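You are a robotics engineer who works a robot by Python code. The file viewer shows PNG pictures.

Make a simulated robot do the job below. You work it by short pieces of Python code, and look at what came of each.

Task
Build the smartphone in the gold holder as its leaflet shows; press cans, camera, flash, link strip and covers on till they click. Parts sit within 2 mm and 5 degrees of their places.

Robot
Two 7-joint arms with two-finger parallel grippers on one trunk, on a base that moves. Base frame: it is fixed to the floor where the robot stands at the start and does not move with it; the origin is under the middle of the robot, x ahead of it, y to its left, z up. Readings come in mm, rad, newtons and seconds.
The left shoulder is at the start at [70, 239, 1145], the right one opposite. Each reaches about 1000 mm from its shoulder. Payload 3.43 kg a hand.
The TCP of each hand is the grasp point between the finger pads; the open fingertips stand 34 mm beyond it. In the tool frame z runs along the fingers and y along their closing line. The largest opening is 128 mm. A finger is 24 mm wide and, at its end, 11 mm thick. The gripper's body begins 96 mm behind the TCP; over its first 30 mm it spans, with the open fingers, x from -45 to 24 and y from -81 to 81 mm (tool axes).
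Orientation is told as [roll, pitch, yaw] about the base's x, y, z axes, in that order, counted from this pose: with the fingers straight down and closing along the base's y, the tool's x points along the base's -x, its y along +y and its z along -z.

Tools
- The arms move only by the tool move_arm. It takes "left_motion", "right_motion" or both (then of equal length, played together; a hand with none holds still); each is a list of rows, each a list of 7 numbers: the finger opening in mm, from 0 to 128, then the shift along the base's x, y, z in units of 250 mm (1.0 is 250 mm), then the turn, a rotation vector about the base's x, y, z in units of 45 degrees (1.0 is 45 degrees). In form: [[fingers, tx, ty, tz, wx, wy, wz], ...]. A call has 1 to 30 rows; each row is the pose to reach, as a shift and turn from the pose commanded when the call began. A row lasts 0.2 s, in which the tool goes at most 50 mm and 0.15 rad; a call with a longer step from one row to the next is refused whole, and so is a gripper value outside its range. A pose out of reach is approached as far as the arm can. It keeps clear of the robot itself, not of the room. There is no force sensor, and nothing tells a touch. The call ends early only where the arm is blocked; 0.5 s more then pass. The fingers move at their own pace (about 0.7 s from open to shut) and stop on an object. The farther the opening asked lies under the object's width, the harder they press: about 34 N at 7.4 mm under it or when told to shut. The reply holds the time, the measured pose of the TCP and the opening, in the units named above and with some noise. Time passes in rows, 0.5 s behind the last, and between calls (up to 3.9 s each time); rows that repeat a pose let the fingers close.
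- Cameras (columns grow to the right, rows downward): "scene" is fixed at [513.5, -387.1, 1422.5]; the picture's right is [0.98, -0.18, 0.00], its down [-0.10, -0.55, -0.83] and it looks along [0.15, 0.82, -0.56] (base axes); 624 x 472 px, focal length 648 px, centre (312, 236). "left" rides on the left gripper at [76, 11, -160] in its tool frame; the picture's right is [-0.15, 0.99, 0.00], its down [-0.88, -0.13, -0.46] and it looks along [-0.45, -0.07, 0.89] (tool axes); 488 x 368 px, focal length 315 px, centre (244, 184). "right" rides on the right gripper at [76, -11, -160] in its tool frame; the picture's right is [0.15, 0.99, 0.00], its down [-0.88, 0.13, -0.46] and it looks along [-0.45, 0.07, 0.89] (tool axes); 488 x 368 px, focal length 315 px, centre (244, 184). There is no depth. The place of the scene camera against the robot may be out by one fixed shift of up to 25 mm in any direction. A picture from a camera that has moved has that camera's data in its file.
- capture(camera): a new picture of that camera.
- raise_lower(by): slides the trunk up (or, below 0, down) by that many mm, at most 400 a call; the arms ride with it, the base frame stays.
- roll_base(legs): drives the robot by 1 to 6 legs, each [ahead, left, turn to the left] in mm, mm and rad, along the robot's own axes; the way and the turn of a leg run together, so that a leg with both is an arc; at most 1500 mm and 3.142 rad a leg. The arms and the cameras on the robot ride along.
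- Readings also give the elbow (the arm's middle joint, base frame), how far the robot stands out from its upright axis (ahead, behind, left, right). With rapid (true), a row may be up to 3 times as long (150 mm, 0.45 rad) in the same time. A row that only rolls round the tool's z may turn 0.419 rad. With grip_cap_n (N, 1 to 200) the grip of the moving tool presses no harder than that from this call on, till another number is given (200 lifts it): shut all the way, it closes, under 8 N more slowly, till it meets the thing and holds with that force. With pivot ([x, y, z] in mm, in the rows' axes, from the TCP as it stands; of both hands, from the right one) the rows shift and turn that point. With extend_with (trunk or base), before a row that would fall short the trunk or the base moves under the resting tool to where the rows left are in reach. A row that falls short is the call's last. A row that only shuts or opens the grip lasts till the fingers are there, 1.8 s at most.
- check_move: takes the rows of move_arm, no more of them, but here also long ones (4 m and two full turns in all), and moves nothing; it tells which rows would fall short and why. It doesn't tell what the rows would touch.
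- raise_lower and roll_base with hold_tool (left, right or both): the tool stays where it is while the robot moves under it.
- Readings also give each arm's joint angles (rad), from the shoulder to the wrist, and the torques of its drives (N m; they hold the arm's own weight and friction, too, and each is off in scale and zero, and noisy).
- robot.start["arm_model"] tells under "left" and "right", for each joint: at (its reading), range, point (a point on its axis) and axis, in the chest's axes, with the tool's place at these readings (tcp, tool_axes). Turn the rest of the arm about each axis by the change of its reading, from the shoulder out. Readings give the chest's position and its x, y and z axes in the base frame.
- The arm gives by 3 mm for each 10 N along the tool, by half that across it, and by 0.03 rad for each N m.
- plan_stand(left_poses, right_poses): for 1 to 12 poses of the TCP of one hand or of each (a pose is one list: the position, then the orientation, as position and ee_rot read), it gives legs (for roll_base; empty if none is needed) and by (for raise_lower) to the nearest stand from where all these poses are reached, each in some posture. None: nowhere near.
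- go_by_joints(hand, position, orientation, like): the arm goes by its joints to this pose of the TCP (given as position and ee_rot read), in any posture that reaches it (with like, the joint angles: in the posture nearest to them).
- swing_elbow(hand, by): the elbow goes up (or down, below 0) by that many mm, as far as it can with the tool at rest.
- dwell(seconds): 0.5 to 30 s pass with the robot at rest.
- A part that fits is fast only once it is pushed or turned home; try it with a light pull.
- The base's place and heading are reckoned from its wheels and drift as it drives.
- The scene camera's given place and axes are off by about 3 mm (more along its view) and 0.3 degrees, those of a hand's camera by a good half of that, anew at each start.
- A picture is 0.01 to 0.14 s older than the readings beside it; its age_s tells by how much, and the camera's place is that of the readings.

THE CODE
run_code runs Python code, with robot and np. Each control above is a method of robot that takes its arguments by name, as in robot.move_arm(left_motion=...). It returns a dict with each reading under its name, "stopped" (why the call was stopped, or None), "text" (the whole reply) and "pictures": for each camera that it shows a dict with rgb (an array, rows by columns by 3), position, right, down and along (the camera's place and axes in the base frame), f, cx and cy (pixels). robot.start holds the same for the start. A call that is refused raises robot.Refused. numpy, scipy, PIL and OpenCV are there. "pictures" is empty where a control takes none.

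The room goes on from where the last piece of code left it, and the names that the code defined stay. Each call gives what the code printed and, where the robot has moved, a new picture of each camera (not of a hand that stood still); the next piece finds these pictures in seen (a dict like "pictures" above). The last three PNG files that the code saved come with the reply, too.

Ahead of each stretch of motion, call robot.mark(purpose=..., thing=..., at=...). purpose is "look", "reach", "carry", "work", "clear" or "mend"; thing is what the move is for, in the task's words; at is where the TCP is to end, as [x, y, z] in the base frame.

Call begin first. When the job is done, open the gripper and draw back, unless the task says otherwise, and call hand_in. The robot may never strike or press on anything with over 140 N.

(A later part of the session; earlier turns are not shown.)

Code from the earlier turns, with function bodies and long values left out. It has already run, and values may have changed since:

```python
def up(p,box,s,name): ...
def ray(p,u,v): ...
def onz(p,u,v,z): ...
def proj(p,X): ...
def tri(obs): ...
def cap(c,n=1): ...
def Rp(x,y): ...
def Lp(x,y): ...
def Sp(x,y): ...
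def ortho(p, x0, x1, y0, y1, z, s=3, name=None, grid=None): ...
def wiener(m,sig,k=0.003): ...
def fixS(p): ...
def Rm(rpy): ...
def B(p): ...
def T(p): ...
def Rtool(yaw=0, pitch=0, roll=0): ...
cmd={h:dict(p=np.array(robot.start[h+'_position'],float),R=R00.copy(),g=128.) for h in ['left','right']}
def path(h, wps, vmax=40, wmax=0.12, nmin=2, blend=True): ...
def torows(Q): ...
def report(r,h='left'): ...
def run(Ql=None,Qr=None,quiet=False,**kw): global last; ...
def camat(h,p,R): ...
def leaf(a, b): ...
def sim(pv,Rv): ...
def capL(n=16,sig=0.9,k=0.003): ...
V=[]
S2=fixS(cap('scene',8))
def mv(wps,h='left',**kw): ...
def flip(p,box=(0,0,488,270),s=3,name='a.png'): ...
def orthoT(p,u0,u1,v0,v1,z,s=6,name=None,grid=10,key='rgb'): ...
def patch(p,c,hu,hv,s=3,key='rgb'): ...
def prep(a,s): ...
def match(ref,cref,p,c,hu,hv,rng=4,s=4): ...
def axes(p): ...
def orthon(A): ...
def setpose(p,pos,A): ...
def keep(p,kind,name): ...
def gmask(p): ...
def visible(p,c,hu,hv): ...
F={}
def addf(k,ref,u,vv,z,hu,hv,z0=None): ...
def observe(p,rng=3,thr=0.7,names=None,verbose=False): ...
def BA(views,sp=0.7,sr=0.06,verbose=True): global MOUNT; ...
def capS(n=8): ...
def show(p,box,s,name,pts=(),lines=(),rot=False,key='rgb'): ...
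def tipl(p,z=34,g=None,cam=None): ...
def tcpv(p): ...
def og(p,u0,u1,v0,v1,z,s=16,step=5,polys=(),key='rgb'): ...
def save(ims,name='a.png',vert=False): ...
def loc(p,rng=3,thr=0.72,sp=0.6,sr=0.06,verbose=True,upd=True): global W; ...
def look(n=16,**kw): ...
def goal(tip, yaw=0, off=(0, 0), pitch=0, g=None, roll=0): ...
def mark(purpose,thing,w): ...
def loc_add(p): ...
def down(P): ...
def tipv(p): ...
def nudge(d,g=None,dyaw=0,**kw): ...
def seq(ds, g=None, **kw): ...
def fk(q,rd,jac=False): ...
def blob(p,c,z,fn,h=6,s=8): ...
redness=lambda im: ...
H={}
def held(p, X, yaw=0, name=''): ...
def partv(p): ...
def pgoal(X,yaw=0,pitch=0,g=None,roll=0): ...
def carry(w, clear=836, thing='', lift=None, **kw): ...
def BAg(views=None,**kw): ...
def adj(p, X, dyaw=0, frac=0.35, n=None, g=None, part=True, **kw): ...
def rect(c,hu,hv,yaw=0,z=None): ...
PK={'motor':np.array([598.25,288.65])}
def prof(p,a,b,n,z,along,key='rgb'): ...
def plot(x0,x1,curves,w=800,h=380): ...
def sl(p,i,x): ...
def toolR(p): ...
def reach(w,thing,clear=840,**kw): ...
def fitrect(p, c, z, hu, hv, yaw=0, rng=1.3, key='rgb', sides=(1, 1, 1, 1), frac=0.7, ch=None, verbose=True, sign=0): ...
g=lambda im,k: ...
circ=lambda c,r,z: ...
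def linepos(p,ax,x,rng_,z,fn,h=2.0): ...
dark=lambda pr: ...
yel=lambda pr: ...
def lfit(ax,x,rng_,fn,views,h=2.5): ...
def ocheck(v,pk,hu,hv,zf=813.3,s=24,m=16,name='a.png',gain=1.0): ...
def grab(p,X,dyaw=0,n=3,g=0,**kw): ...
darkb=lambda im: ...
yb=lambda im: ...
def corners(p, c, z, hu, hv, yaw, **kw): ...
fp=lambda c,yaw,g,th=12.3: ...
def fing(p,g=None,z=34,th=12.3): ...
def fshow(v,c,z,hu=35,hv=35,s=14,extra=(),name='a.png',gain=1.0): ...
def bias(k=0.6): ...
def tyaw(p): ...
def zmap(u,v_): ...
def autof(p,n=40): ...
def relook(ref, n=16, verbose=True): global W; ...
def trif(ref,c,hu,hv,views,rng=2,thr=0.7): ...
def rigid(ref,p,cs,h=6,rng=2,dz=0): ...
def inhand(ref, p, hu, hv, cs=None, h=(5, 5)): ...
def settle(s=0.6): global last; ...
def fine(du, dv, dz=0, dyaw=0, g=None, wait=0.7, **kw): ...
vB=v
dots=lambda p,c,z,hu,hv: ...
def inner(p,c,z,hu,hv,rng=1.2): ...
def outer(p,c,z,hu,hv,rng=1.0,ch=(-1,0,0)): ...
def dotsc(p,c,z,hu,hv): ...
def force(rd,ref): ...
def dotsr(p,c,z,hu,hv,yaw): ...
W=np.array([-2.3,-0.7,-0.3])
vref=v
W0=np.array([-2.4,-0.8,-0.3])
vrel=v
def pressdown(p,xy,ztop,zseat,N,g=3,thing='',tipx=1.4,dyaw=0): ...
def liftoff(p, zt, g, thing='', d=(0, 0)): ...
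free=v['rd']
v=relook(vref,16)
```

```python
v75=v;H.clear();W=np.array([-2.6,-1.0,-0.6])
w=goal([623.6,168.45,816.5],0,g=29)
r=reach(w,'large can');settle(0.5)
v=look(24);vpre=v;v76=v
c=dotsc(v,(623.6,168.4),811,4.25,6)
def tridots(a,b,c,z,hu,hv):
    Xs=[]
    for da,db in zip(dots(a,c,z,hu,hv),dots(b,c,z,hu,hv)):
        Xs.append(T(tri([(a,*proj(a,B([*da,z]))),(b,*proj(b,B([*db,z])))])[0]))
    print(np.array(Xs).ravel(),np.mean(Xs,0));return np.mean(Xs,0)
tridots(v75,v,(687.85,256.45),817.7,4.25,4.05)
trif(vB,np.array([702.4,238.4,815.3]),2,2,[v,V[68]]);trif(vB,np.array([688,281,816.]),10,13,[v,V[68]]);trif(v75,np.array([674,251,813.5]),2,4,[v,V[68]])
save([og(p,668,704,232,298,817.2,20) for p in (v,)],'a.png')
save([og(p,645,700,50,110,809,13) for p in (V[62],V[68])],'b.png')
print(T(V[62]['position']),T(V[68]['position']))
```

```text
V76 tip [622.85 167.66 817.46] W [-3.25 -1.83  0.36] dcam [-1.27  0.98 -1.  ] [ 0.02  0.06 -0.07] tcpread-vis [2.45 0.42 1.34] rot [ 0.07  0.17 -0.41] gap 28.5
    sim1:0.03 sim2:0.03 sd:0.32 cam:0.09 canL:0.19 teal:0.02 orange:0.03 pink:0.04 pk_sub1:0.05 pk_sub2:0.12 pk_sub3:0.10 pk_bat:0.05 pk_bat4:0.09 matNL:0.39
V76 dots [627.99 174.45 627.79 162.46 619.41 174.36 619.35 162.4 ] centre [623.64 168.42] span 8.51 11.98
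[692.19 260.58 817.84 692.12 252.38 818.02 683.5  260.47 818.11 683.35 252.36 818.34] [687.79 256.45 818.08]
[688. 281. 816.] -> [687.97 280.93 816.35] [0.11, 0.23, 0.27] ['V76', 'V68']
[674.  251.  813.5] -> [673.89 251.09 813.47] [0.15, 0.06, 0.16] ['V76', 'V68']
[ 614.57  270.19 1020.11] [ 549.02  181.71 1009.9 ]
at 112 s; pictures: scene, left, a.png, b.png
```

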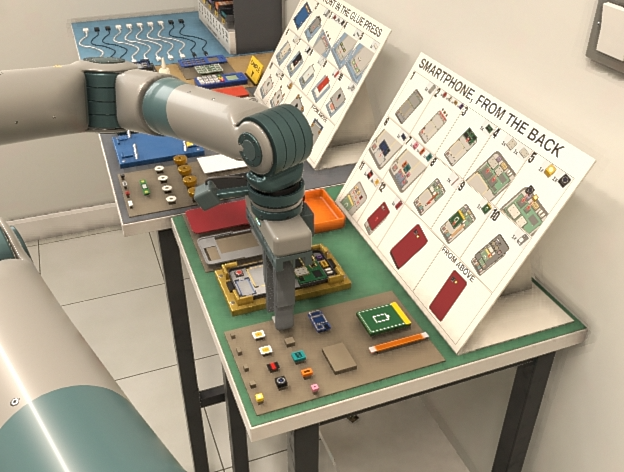

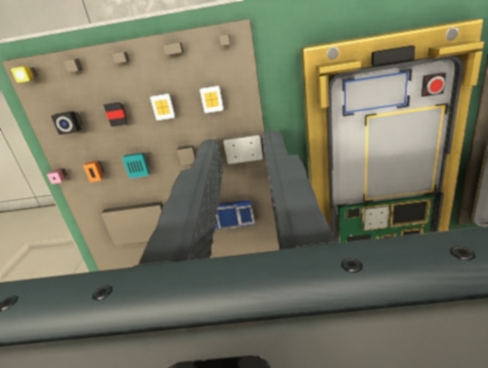

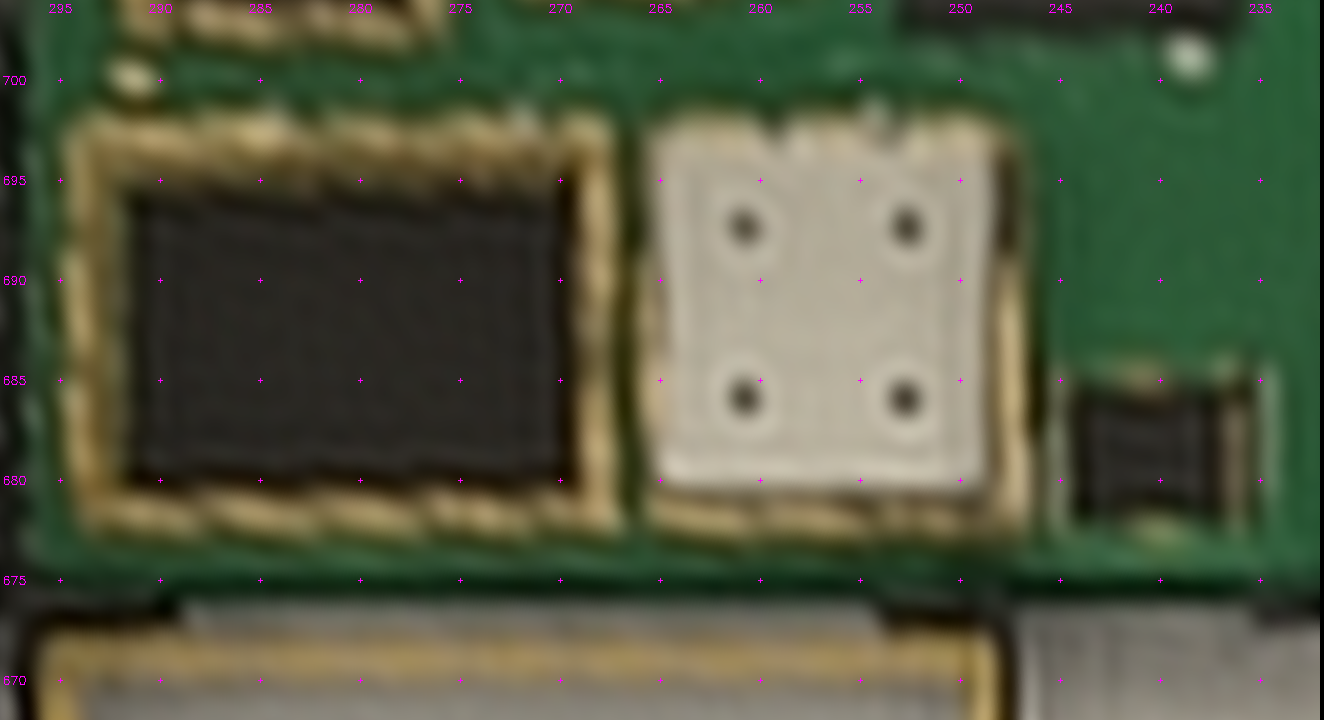

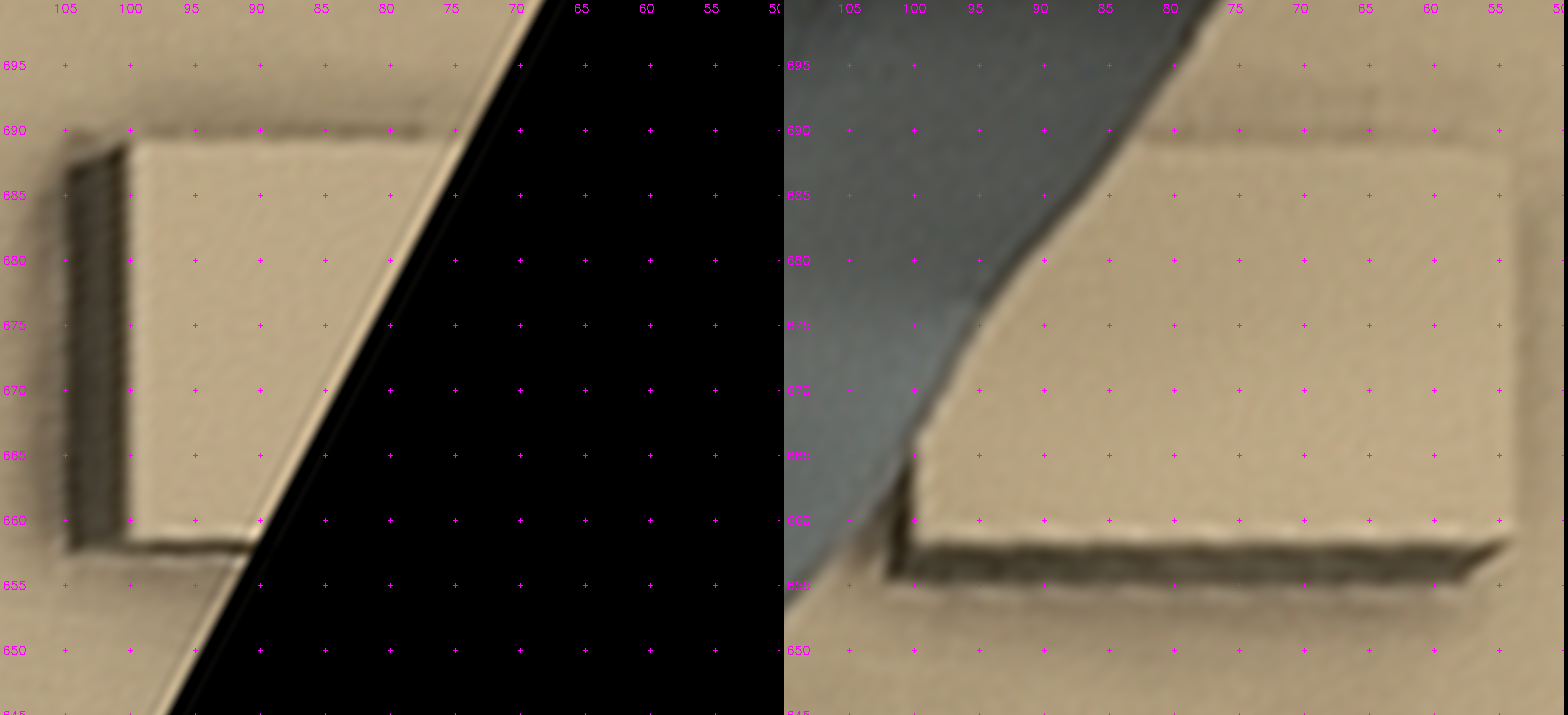

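```python
import inspect
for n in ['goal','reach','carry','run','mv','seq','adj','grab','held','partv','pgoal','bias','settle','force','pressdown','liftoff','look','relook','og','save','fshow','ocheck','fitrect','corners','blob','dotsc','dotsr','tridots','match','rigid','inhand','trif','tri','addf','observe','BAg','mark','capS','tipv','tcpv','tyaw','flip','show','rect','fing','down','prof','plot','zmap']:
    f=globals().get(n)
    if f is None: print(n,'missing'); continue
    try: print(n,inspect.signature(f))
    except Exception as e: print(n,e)
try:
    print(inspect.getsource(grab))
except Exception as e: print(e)
print(W,cmd,H)
print(tipv(v))
```

```text
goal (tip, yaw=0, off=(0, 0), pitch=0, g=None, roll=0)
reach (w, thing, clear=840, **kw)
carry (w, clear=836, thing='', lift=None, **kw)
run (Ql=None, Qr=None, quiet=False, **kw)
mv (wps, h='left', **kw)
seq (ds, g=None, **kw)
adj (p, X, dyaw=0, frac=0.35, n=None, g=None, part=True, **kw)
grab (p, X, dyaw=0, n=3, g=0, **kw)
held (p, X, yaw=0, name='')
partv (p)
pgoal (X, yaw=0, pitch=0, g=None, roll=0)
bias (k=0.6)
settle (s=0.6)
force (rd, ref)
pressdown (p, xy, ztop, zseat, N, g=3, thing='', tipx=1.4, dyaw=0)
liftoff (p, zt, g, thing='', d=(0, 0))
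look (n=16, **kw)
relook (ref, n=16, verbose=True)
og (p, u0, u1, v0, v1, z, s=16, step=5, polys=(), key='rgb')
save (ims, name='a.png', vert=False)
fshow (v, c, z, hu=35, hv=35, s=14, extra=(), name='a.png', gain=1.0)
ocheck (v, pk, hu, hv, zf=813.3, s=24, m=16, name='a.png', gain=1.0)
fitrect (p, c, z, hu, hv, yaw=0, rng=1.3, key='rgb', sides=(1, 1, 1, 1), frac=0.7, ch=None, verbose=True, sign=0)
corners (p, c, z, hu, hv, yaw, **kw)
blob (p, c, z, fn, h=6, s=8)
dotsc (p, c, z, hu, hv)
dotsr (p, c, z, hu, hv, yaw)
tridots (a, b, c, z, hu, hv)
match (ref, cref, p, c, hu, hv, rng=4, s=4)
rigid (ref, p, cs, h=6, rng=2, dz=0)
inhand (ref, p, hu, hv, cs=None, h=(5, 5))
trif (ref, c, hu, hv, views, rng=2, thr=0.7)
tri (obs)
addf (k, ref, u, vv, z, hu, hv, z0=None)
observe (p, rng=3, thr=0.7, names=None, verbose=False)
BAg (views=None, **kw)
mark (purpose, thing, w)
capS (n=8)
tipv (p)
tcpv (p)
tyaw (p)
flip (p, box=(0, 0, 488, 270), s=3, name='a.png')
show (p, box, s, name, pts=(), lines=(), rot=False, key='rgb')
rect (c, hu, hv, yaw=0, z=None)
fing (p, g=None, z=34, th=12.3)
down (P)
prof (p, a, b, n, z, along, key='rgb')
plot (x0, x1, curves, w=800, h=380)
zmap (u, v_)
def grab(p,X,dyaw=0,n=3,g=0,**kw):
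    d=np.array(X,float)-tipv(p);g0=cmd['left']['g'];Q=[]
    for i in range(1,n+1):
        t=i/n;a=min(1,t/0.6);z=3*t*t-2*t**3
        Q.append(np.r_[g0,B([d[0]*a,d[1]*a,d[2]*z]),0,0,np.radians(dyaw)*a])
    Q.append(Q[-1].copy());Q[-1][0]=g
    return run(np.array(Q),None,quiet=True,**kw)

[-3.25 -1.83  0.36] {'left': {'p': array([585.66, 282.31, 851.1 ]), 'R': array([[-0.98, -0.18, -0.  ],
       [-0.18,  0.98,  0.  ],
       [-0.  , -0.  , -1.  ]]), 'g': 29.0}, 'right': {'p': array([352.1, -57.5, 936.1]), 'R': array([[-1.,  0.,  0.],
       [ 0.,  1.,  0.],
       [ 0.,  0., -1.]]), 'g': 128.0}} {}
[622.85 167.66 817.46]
at 112 s; pictures: none, as the robot has not moved
```

```python
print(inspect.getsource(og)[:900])
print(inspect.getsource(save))
c=dotsr(v,(623.63,168.43),811.0,4.25,6,0)
fshow(v,(623.6,168.4),811,30,36,14)
flip(v,name='b.png')
```

```text
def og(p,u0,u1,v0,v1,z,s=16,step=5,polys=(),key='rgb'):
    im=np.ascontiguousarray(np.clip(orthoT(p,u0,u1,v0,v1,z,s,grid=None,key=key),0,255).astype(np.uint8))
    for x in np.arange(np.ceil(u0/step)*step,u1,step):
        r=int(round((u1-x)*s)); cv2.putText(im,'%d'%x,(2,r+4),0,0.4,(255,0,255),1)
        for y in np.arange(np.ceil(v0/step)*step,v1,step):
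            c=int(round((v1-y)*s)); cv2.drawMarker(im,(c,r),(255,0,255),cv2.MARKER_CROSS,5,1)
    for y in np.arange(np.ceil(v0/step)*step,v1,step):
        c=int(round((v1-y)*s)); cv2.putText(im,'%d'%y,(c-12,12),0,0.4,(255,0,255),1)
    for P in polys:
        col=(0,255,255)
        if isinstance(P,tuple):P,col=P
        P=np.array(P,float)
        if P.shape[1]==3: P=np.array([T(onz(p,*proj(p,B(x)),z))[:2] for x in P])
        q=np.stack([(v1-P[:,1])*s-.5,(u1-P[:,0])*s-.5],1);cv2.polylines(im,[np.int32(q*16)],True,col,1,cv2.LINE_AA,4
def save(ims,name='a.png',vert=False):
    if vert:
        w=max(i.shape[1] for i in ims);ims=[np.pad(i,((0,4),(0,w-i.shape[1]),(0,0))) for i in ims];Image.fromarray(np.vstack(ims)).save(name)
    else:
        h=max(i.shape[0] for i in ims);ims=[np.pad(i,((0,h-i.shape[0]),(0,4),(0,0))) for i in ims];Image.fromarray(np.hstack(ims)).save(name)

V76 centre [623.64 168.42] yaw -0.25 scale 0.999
at 112 s; pictures: a.png, b.png
```

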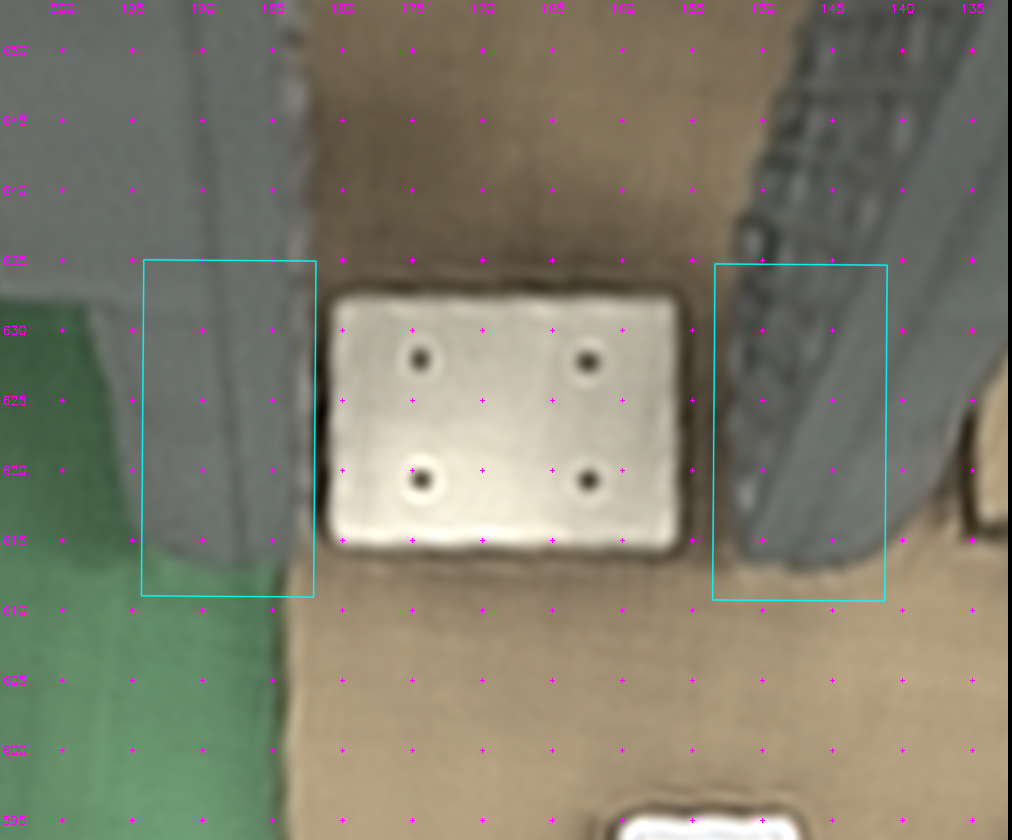

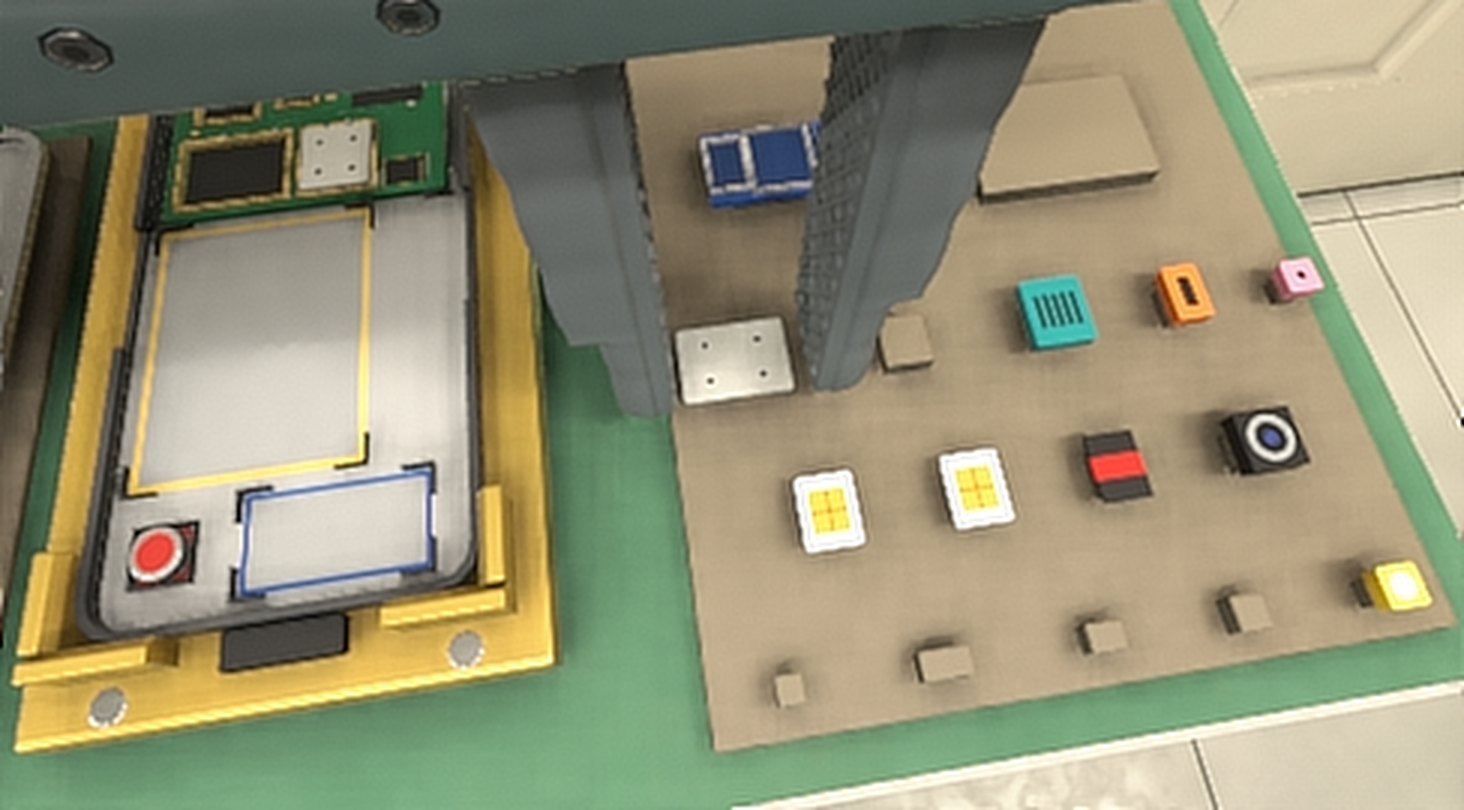

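```python
X=np.array([623.63,168.43,810.65])+bias(0.6)
robot.mark(purpose='reach',thing='large can',at=B(X+[0,0,34]).tolist())
r=grab(v,X,0,3,grip_cap_n=12);settle(0.6)
F['canL']['alive']=False
v=look();v77=v
c=dotsr(v,(623.63,168.43),811.0,4.25,6,0)
fshow(v,(623.6,168.4),811,25,30,14)
```

```text
V77 tip [623.63 167.97 810.33] W [-2.66 -1.61 -0.36] dcam [-0.57  1.43 -0.07] [ 0.03  0.05 -0.07] tcpread-vis [2.3  1.75 0.77] rot [-0.05  0.31 -0.24] gap 23.3
    sim1:0.06 sim2:0.02 sd:0.63 cam:0.06 teal:0.06 orange:0.03 pink:0.02 pk_sub1:0.02 pk_sub2:0.14 pk_sub3:0.19 pk_bat:0.05 pk_bat2:0.26 pk_bat4:0.14 matNL:0.33
V77 centre [623.39 168.16] yaw 0.84 scale 1.011
at 114 s; pictures: scene, left, a.png
```

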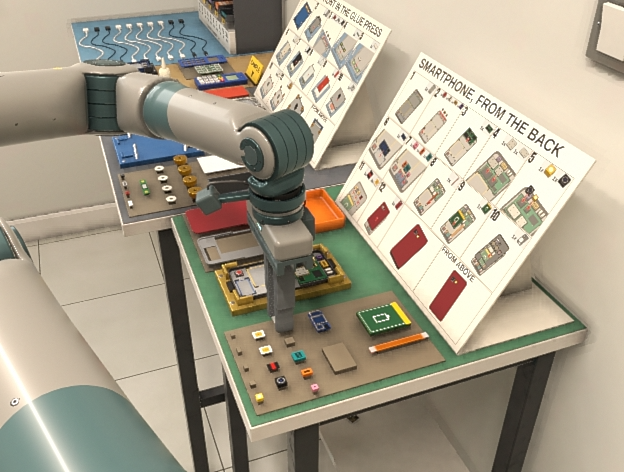

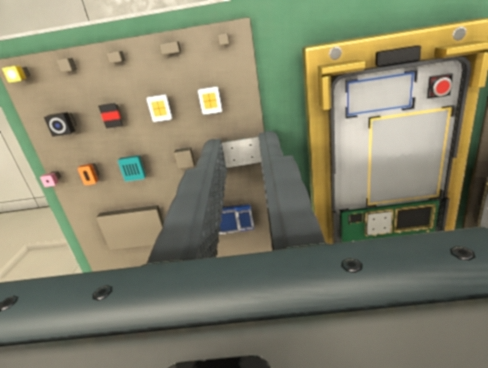

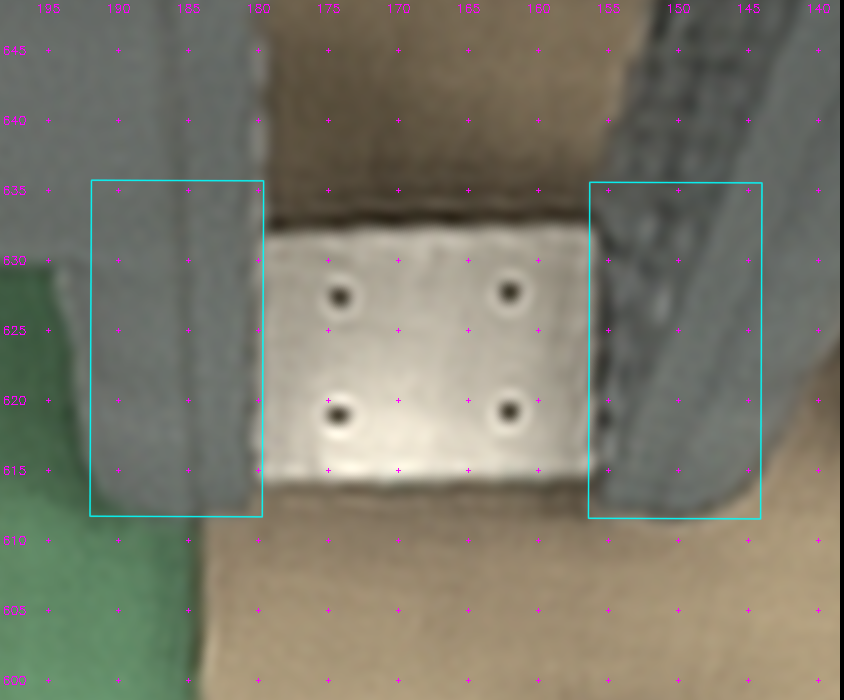

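```python
held(v,[c[0][0],c[0][1],811.0],0.7,'canL');H['size']=(8.5,12)
print(tyaw(v))
W=W0.copy()
w=pgoal([PK['canL'][0],PK['canL'][1],824.5],-0.7)
mark('carry','large can',w)
run(carry(w,840),quiet=True);settle(0.6)
v=look();vref=v;v78=v
X,e=partv(v);print(X,e)
c=dotsr(v,X,X[2],4.25,6,e[2])
ocheck(v,np.array(PK['canL']),8.5,12,816.6,s=16,m=16)
```

```text
in hand at [ 0.24  0.19 33.33]
-0.23641164437301573
V78 tip [687.87 281.5  823.69] W [-2.58  0.12 -0.44] dcam [-0.36  0.61  0.47] [ 0.03  0.02 -0.06] tcpread-vis [ 1.67  1.25 -0.09] rot [-0.04  0.07 -0.03] gap 23.3
    pk_sub1:0.35 pk_sub2:0.11 pk_bat:0.18 sdpk:0.16 simpk:0.20 flhole:0.11 simpk2:0.26 simpk1:0.13 sdpk1:0.17 camhole:0.11 bat_icon:0.08 bat_c:0.02 sub_mid:0.11 p_purple:0.12
[687.63 281.69 824.36] [-0.   -0.24  0.2 ]
V78 centre [687.63 281.7 ] yaw 0.42 scale 1.011
part [687.63 281.69 824.36] ang [-0.   -0.24  0.2 ] err [-0.22  0.89] torq [23.03, 4.05, 11.01, 2.36, -0.09, -0.13, -0.05]
at 117 s; pictures: scene, left, a.png
```

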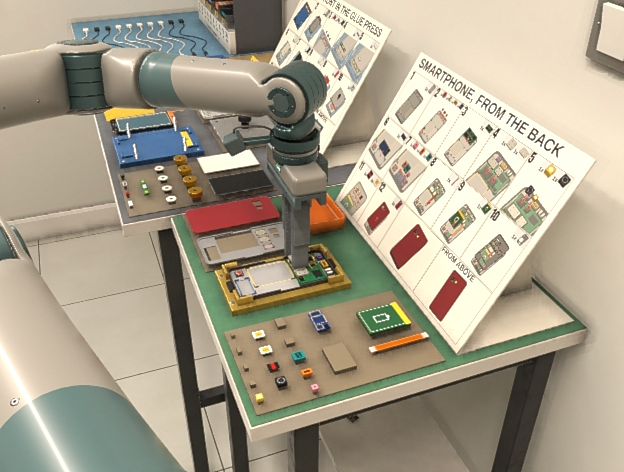

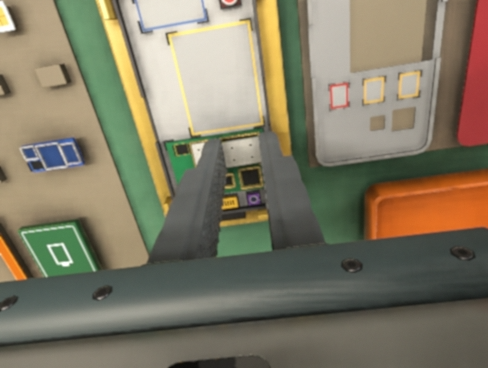

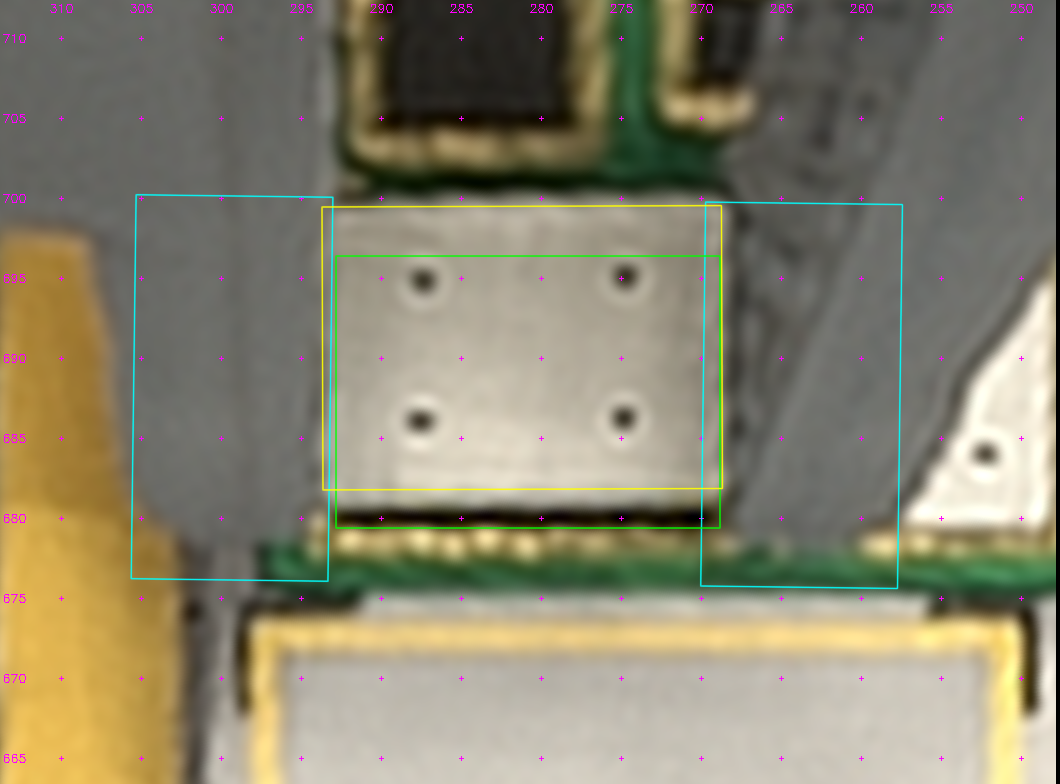

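```python
tg=np.array([687.82,280.9])
X=np.r_[tg,820.3]+bias(0.4)
adj(v,X,-0.3);settle(0.6)
v=relook(vref);v79=v
ocheck(v,tg,8.5,12,816.6,s=16,m=16)
```

```text
V79 tip [688.05 280.46 820.09] W [-2.43 -0.48  0.07] n 39 med err 0.11 gap 23.3 torq [22.76, 3.86, 11.03, 2.29, -0.1, -0.14, -0.05]
part [687.81 280.66 820.75] ang [-0.03 -0.11 -0.29] err [-0.01 -0.24] torq [22.76, 3.86, 11.03, 2.29, -0.1, -0.14, -0.05]
at 118 s; pictures: scene, left, a.png
```

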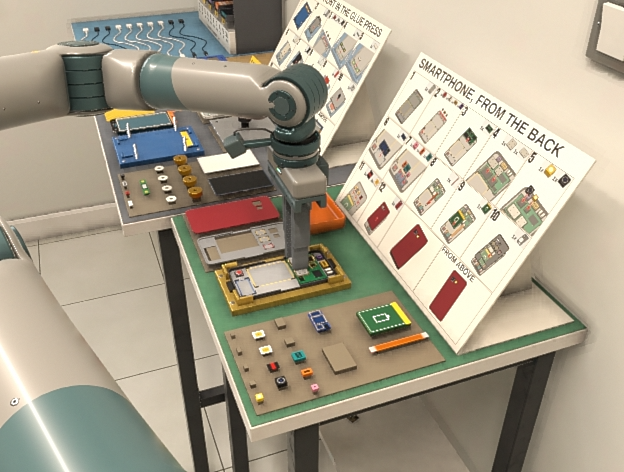

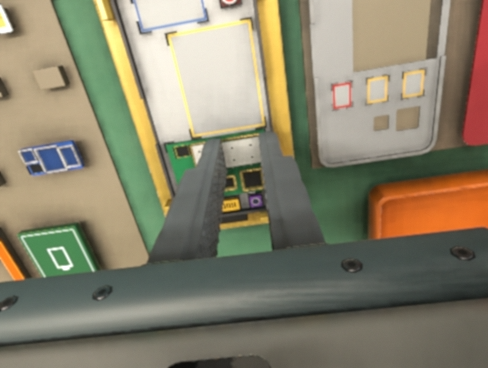

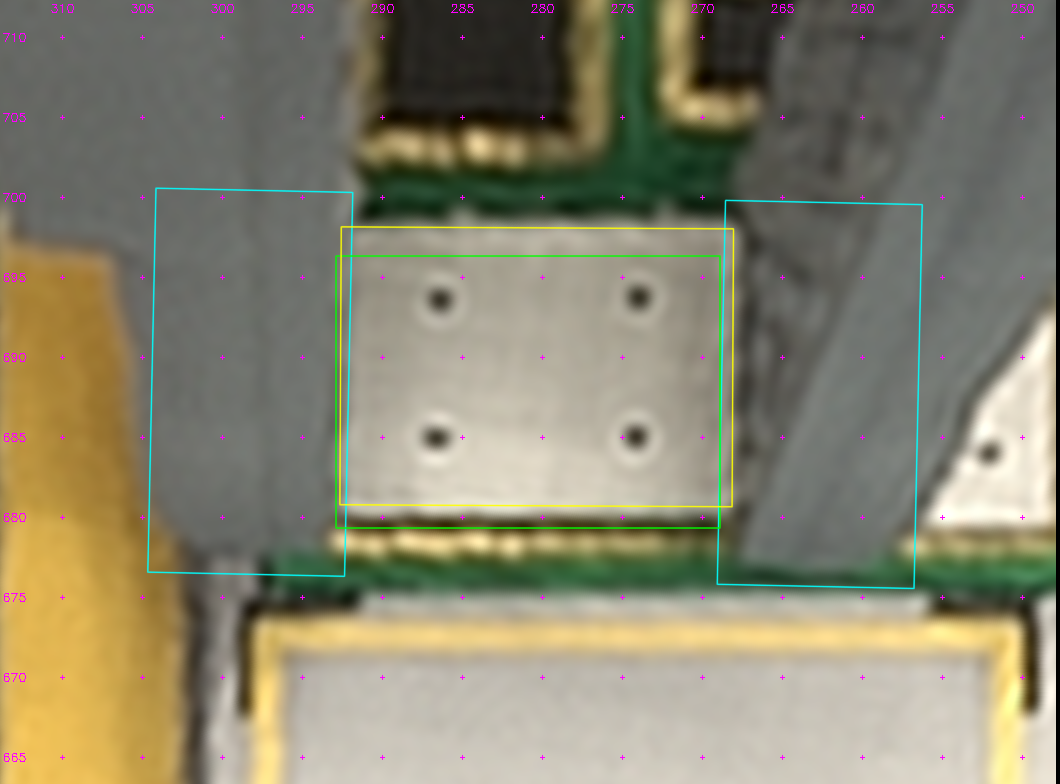

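```python
seq([[0,0,0,28]]);settle(0.5)
v=relook(vref);v80=v
for z in (818.0,818.5,819.1): dotsr(v,tg,z,4.25,6,0)
ocheck(v,tg,8.5,12,818.5,s=16,m=16)
```

```text
V80 tip [687.88 280.55 819.63] W [-2.56 -0.36 -0.39] n 37 med err 0.09 gap 28.3 torq [22.81, 4.26, 11.07, 2.45, -0.08, -0.13, -0.05]
V80 centre [688.4  280.98] yaw -0.75 scale 1.016
V80 centre [688.21 281.01] yaw -0.74 scale 1.013
V80 centre [687.98 281.06] yaw -0.75 scale 1.010
part [687.65 280.74 820.3 ] ang [-0.08 -0.04 -0.3 ] err [-0.17 -0.16] torq [22.81, 4.26, 11.07, 2.45, -0.08, -0.13, -0.05]
at 119 s; pictures: scene, left, a.png
```

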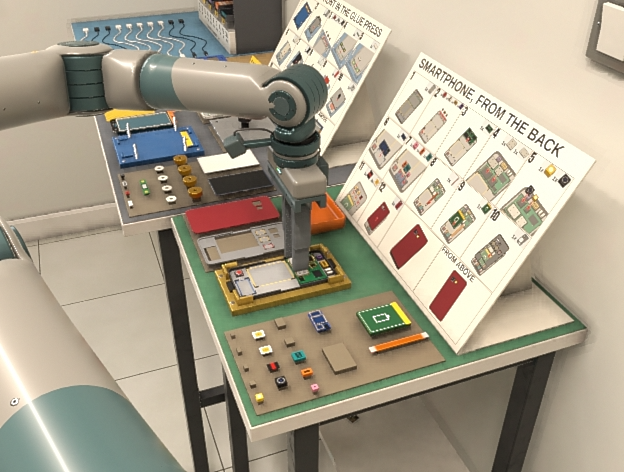

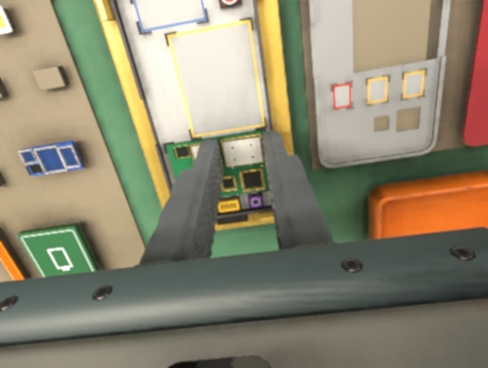

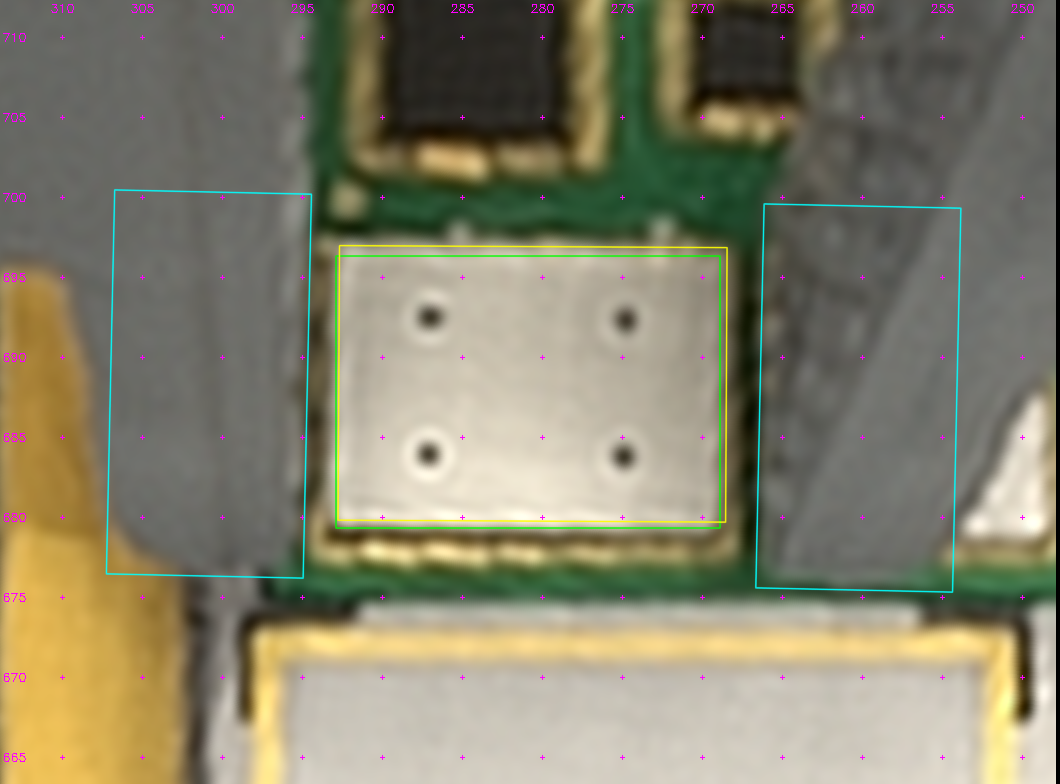

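```python
print(tipv(vB),vB['name'])
ims=[og(p,672,720,243,302,816.8,12) for p in (vB,v80)]
save(ims)
ims=[]
for p in (vB,v80,v78):
    pass
a=[(prof(p,(674,281),(702,281),281,816.8,[(0,d) for d in np.linspace(-8,8,17)]).mean(1),p['name']) for p in (vB,v80)]
b=[(prof(p,(687.8,264),(687.8,298),341,816.8,[(d,0) for d in np.linspace(-6,6,13)]).mean(1),p['name']) for p in (vB,v80)]
save([plot(674,702,a,1000),plot(264,298,b,1000)],'b.png',True)
```

```text
[698.47 263.83 818.74] V58
at 119 s; pictures: a.png, b.png
```

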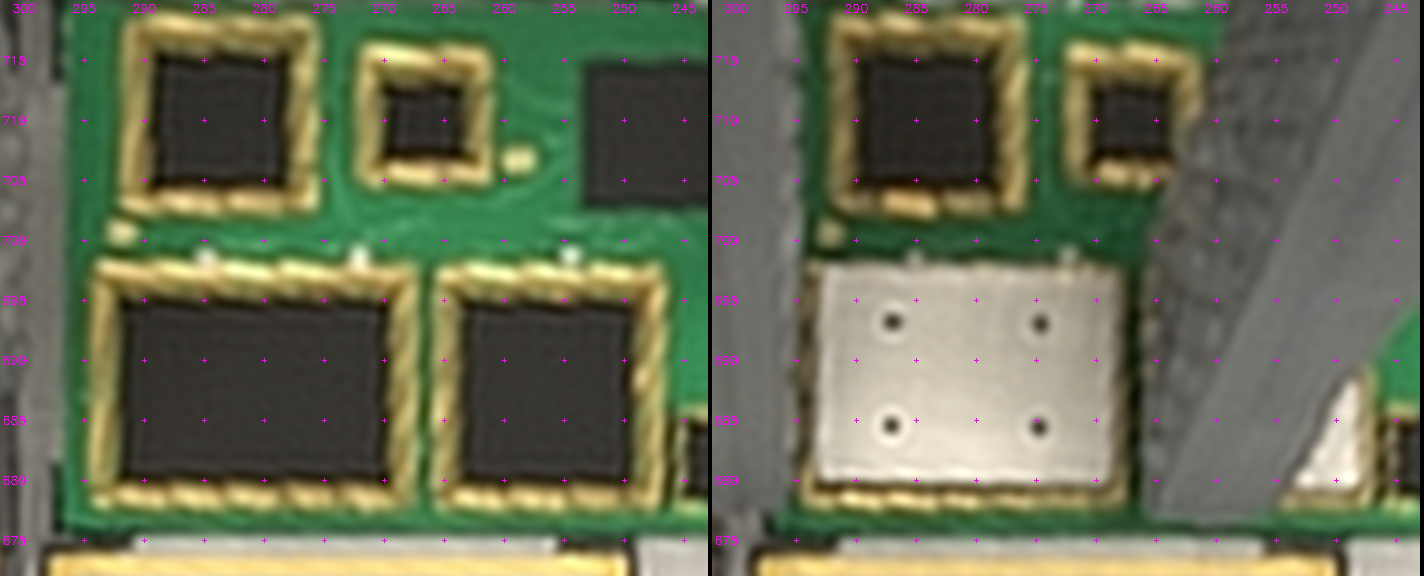

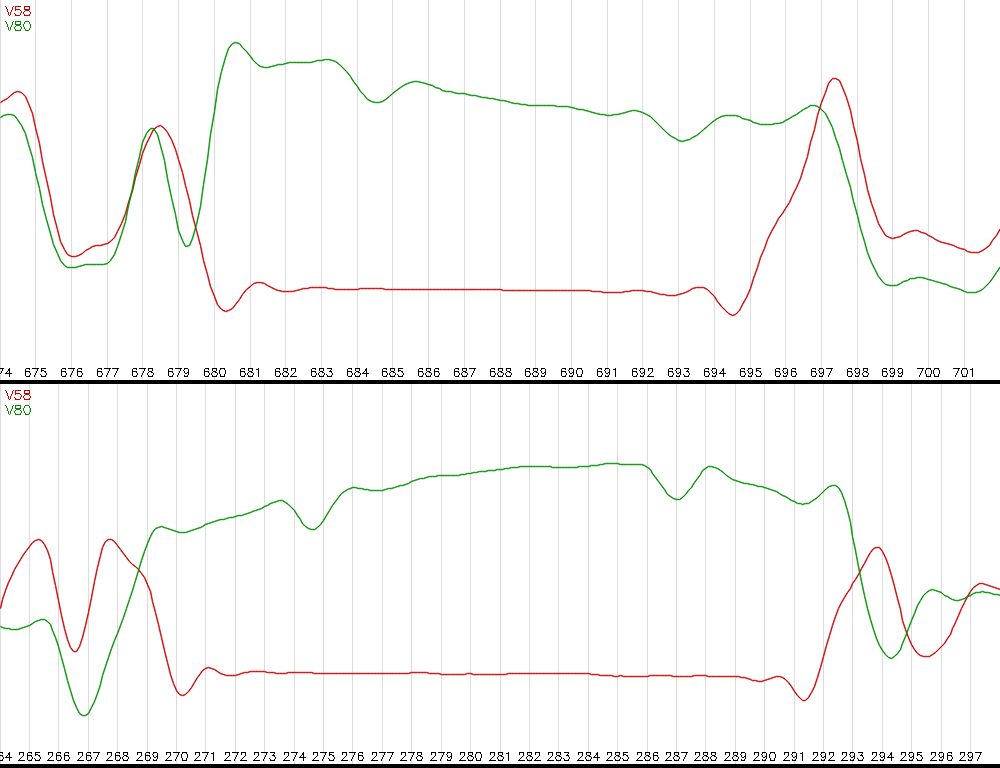

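```python
for cc,hu,hv in [((710.4,283.7,816.5),7,7),((710.4,268.5,816.5),5,3.5),((700.5,290,815.4),2,3),((673,280,813.4),3,8),((728,283.7,817.4),5,5)]:
    q=match(vB,np.array(cc),v80,np.array(cc),hu,hv,2); print(cc,q and (round(q[1],2),q[2]))
D=np.array(dots(v80,(688.2,281),818.5,4.25,6));print(D)
S=capS(16)
print(S2['position'],T(S2['position']))
def sdots(S,c,z,hu,hv):
    return None
im=og(S,672,720,243,302,816.8,12)
save([im])
print(T(v80['position']))
```

```text
(710.4, 283.7, 816.5) (0.95, array([-0.01,  0.34,  0.  ]))
(710.4, 268.5, 816.5) (0.95, array([0.01, 0.22, 0.  ]))
(700.5, 290, 815.4) (0.9, array([-0.08,  0.15,  0.  ]))
(673, 280, 813.4) None
(728, 283.7, 817.4) (0.96, array([0.03, 0.07, 0.  ]))
[[692.56 287.06]
 [692.38 274.84]
 [684.   287.17]
 [683.87 274.96]]
[ 497.97 -403.39 1412.4 ] [ 416.12 -487.38 1412.4 ]
[ 614.18  294.98 1013.95]
at 119 s; pictures: a.png
```

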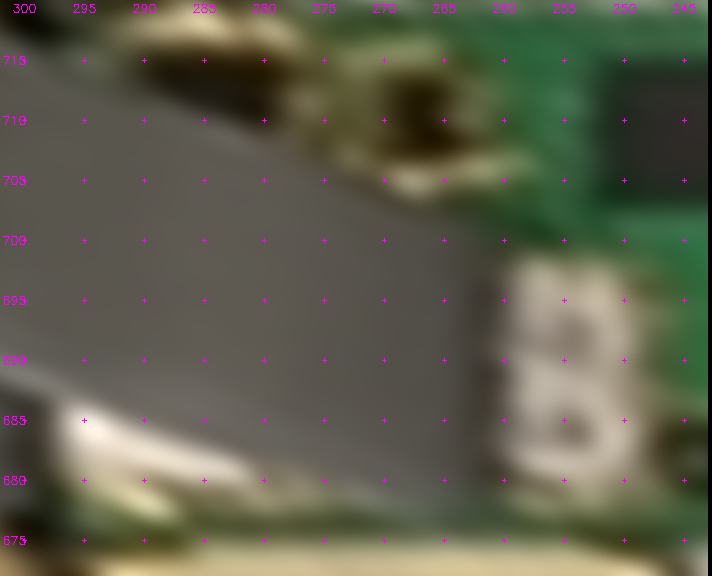

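```python
free=v80['rd'];H.clear()
pressdown(v80,(687.6,280.9),818.6,817.4,16,g=3,thing='large can')
v=relook(vref);v81=v
print(force(v['rd'],free))
fshow(v,(688,281),817.5,22,30,14)
```

```text
V81 tip [688.05 280.47 818.43] W [-2.31 -1.1   7.04] n 35 med err 0.09 gap 2.6 torq [15.51, 0.91, 5.59, 1.6, 0.25, 0.44, -0.06]
[-0.84  2.45 14.94]
at 122 s; pictures: scene, left, a.png
```

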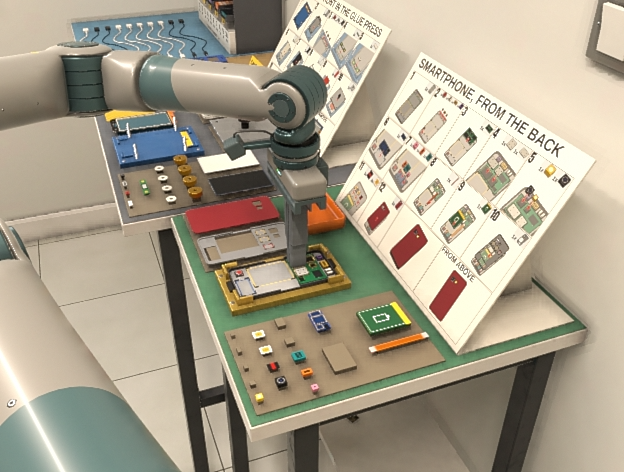

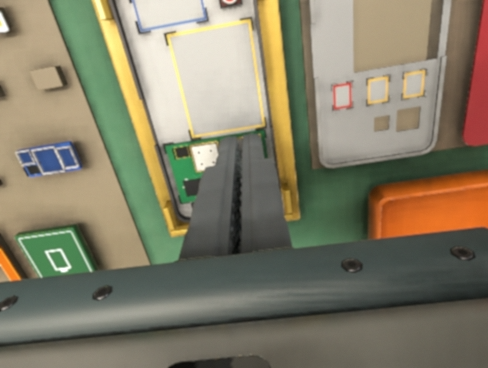

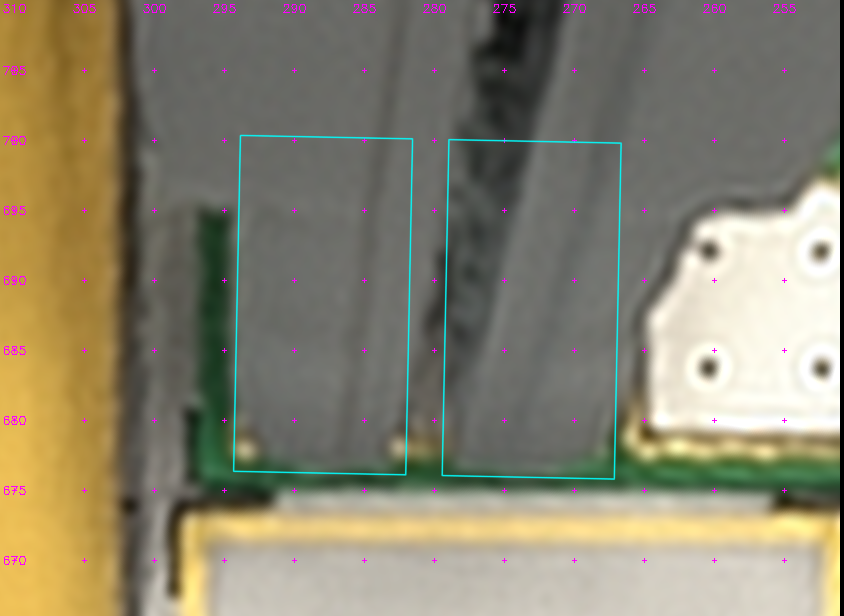

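```python
liftoff(v,825,22,'large can')
v=relook(vref);v82=v
for z in (817.4,818.0,818.5): dotsr(v,(688,281),z,4.25,6,0)
fshow(v,(690,275),818,25,35,14)
```

```text
V82 tip [688.16 280.66 825.84] W [-2.05 -0.83  0.54] n 40 med err 0.10 gap 21.7 torq [23.16, 3.39, 11.06, 2.26, -0.1, -0.12, -0.05]
V82 centre [687.84 281.02] yaw -0.78 scale 1.005
V82 centre [687.62 281.06] yaw -0.78 scale 1.002
V82 centre [687.43 281.09] yaw -0.77 scale 0.999
at 124 s; pictures: scene, left, a.png
```

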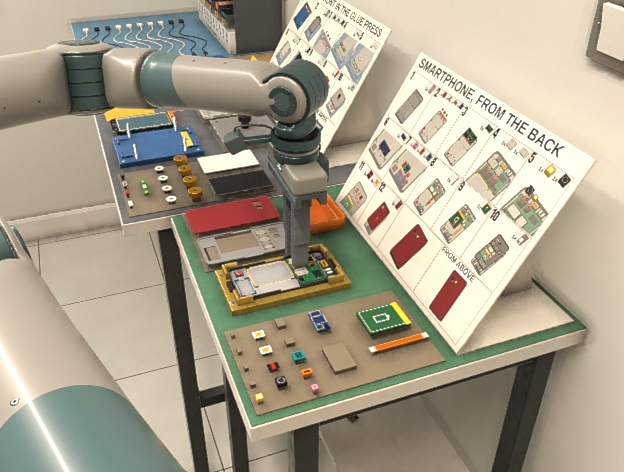

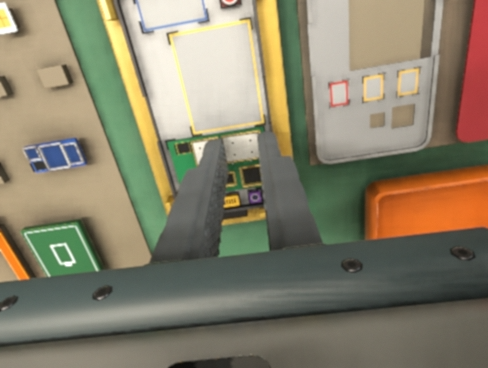

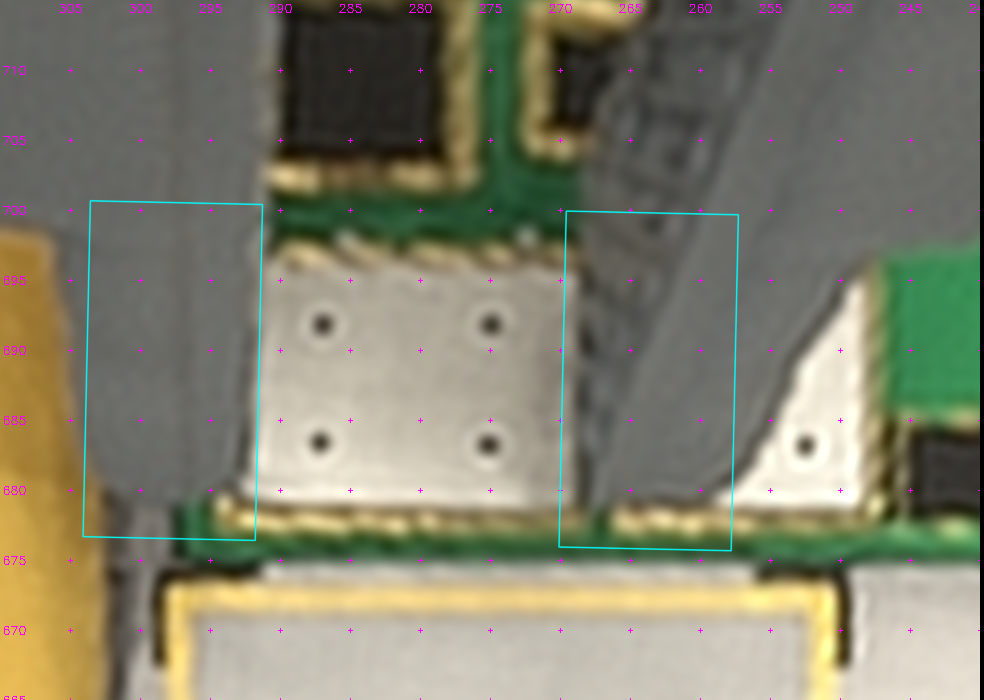

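```python
allv=[p for p in (V.values() if isinstance(V,dict) else V) if p is not None and 'position' in p and p.get('kind')!='S']
print(len(allv))
for c in [(555.3,43.2,813.7),(587.9,58.5,814.8)]:
    print([ (p['name'],tuple(np.round(T(p['position'])[:2]).astype(int))) for p in allv if visible(p,np.array(c),5,5)])
```

```text
83
[('V20', (np.int64(476), np.int64(117))), ('V21', (np.int64(475), np.int64(117))), ('V22', (np.int64(474), np.int64(114))), ('V23', (np.int64(473), np.int64(116))), ('V27', (np.int64(473), np.int64(180))), ('V28', (np.int64(474), np.int64(181))), ('V59', (np.int64(549), np.int64(140))), ('V60', (np.int64(549), np.int64(140))), ('V61', (np.int64(549), np.int64(140))), ('V68', (np.int64(549), np.int64(182))), ('V76', (np.int64(549), np.int64(180)))]
[('V3', (np.int64(572), np.int64(209))), ('V27', (np.int64(473), np.int64(180))), ('V28', (np.int64(474), np.int64(181))), ('V42', (np.int64(598), np.int64(93))), ('V59', (np.int64(549), np.int64(140))), ('V60', (np.int64(549), np.int64(140))), ('V61', (np.int64(549), np.int64(140))), ('V68', (np.int64(549), np.int64(182))), ('V76', (np.int64(549), np.int64(180))), ('V77', (np.int64(550), np.int64(181)))]
at 124 s; pictures: none, as the robot has not moved
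```

```python
vv={p['name']:p for p in allv}
Xf=trif(vv['V59'],np.array((555.3,43.2,813.7)),3,3,[vv[k] for k in ['V20','V22','V23','V27','V68','V76']])
Xc=trif(vv['V59'],np.array((587.9,58.5,814.8)),4.5,4.5,[vv[k] for k in ['V3','V27','V42','V68','V76','V77']])
save([np.hstack([og(vv[k],545,566,32,54,813.7,12) for k in ['V22','V27','V59','V76']]),np.hstack([og(vv[k],576,600,47,69,814.8,12) for k in ['V42','V27','V59','V76']])],vert=True)
for k in ['V22','V59']: fitrect(vv[k],Xf,Xf[2],4,4)
for k in ['V42','V59']: fitrect(vv[k],Xc,Xc[2],6.5,6.5)
```

```text
Traceback (most recent call last):
  File "code118", line 2, in <module>
    vv={p['name']:p for p in allv}
        ~^^^^^^^^
KeyError: 'name'
at 124 s; pictures: none, as the robot has not moved
```

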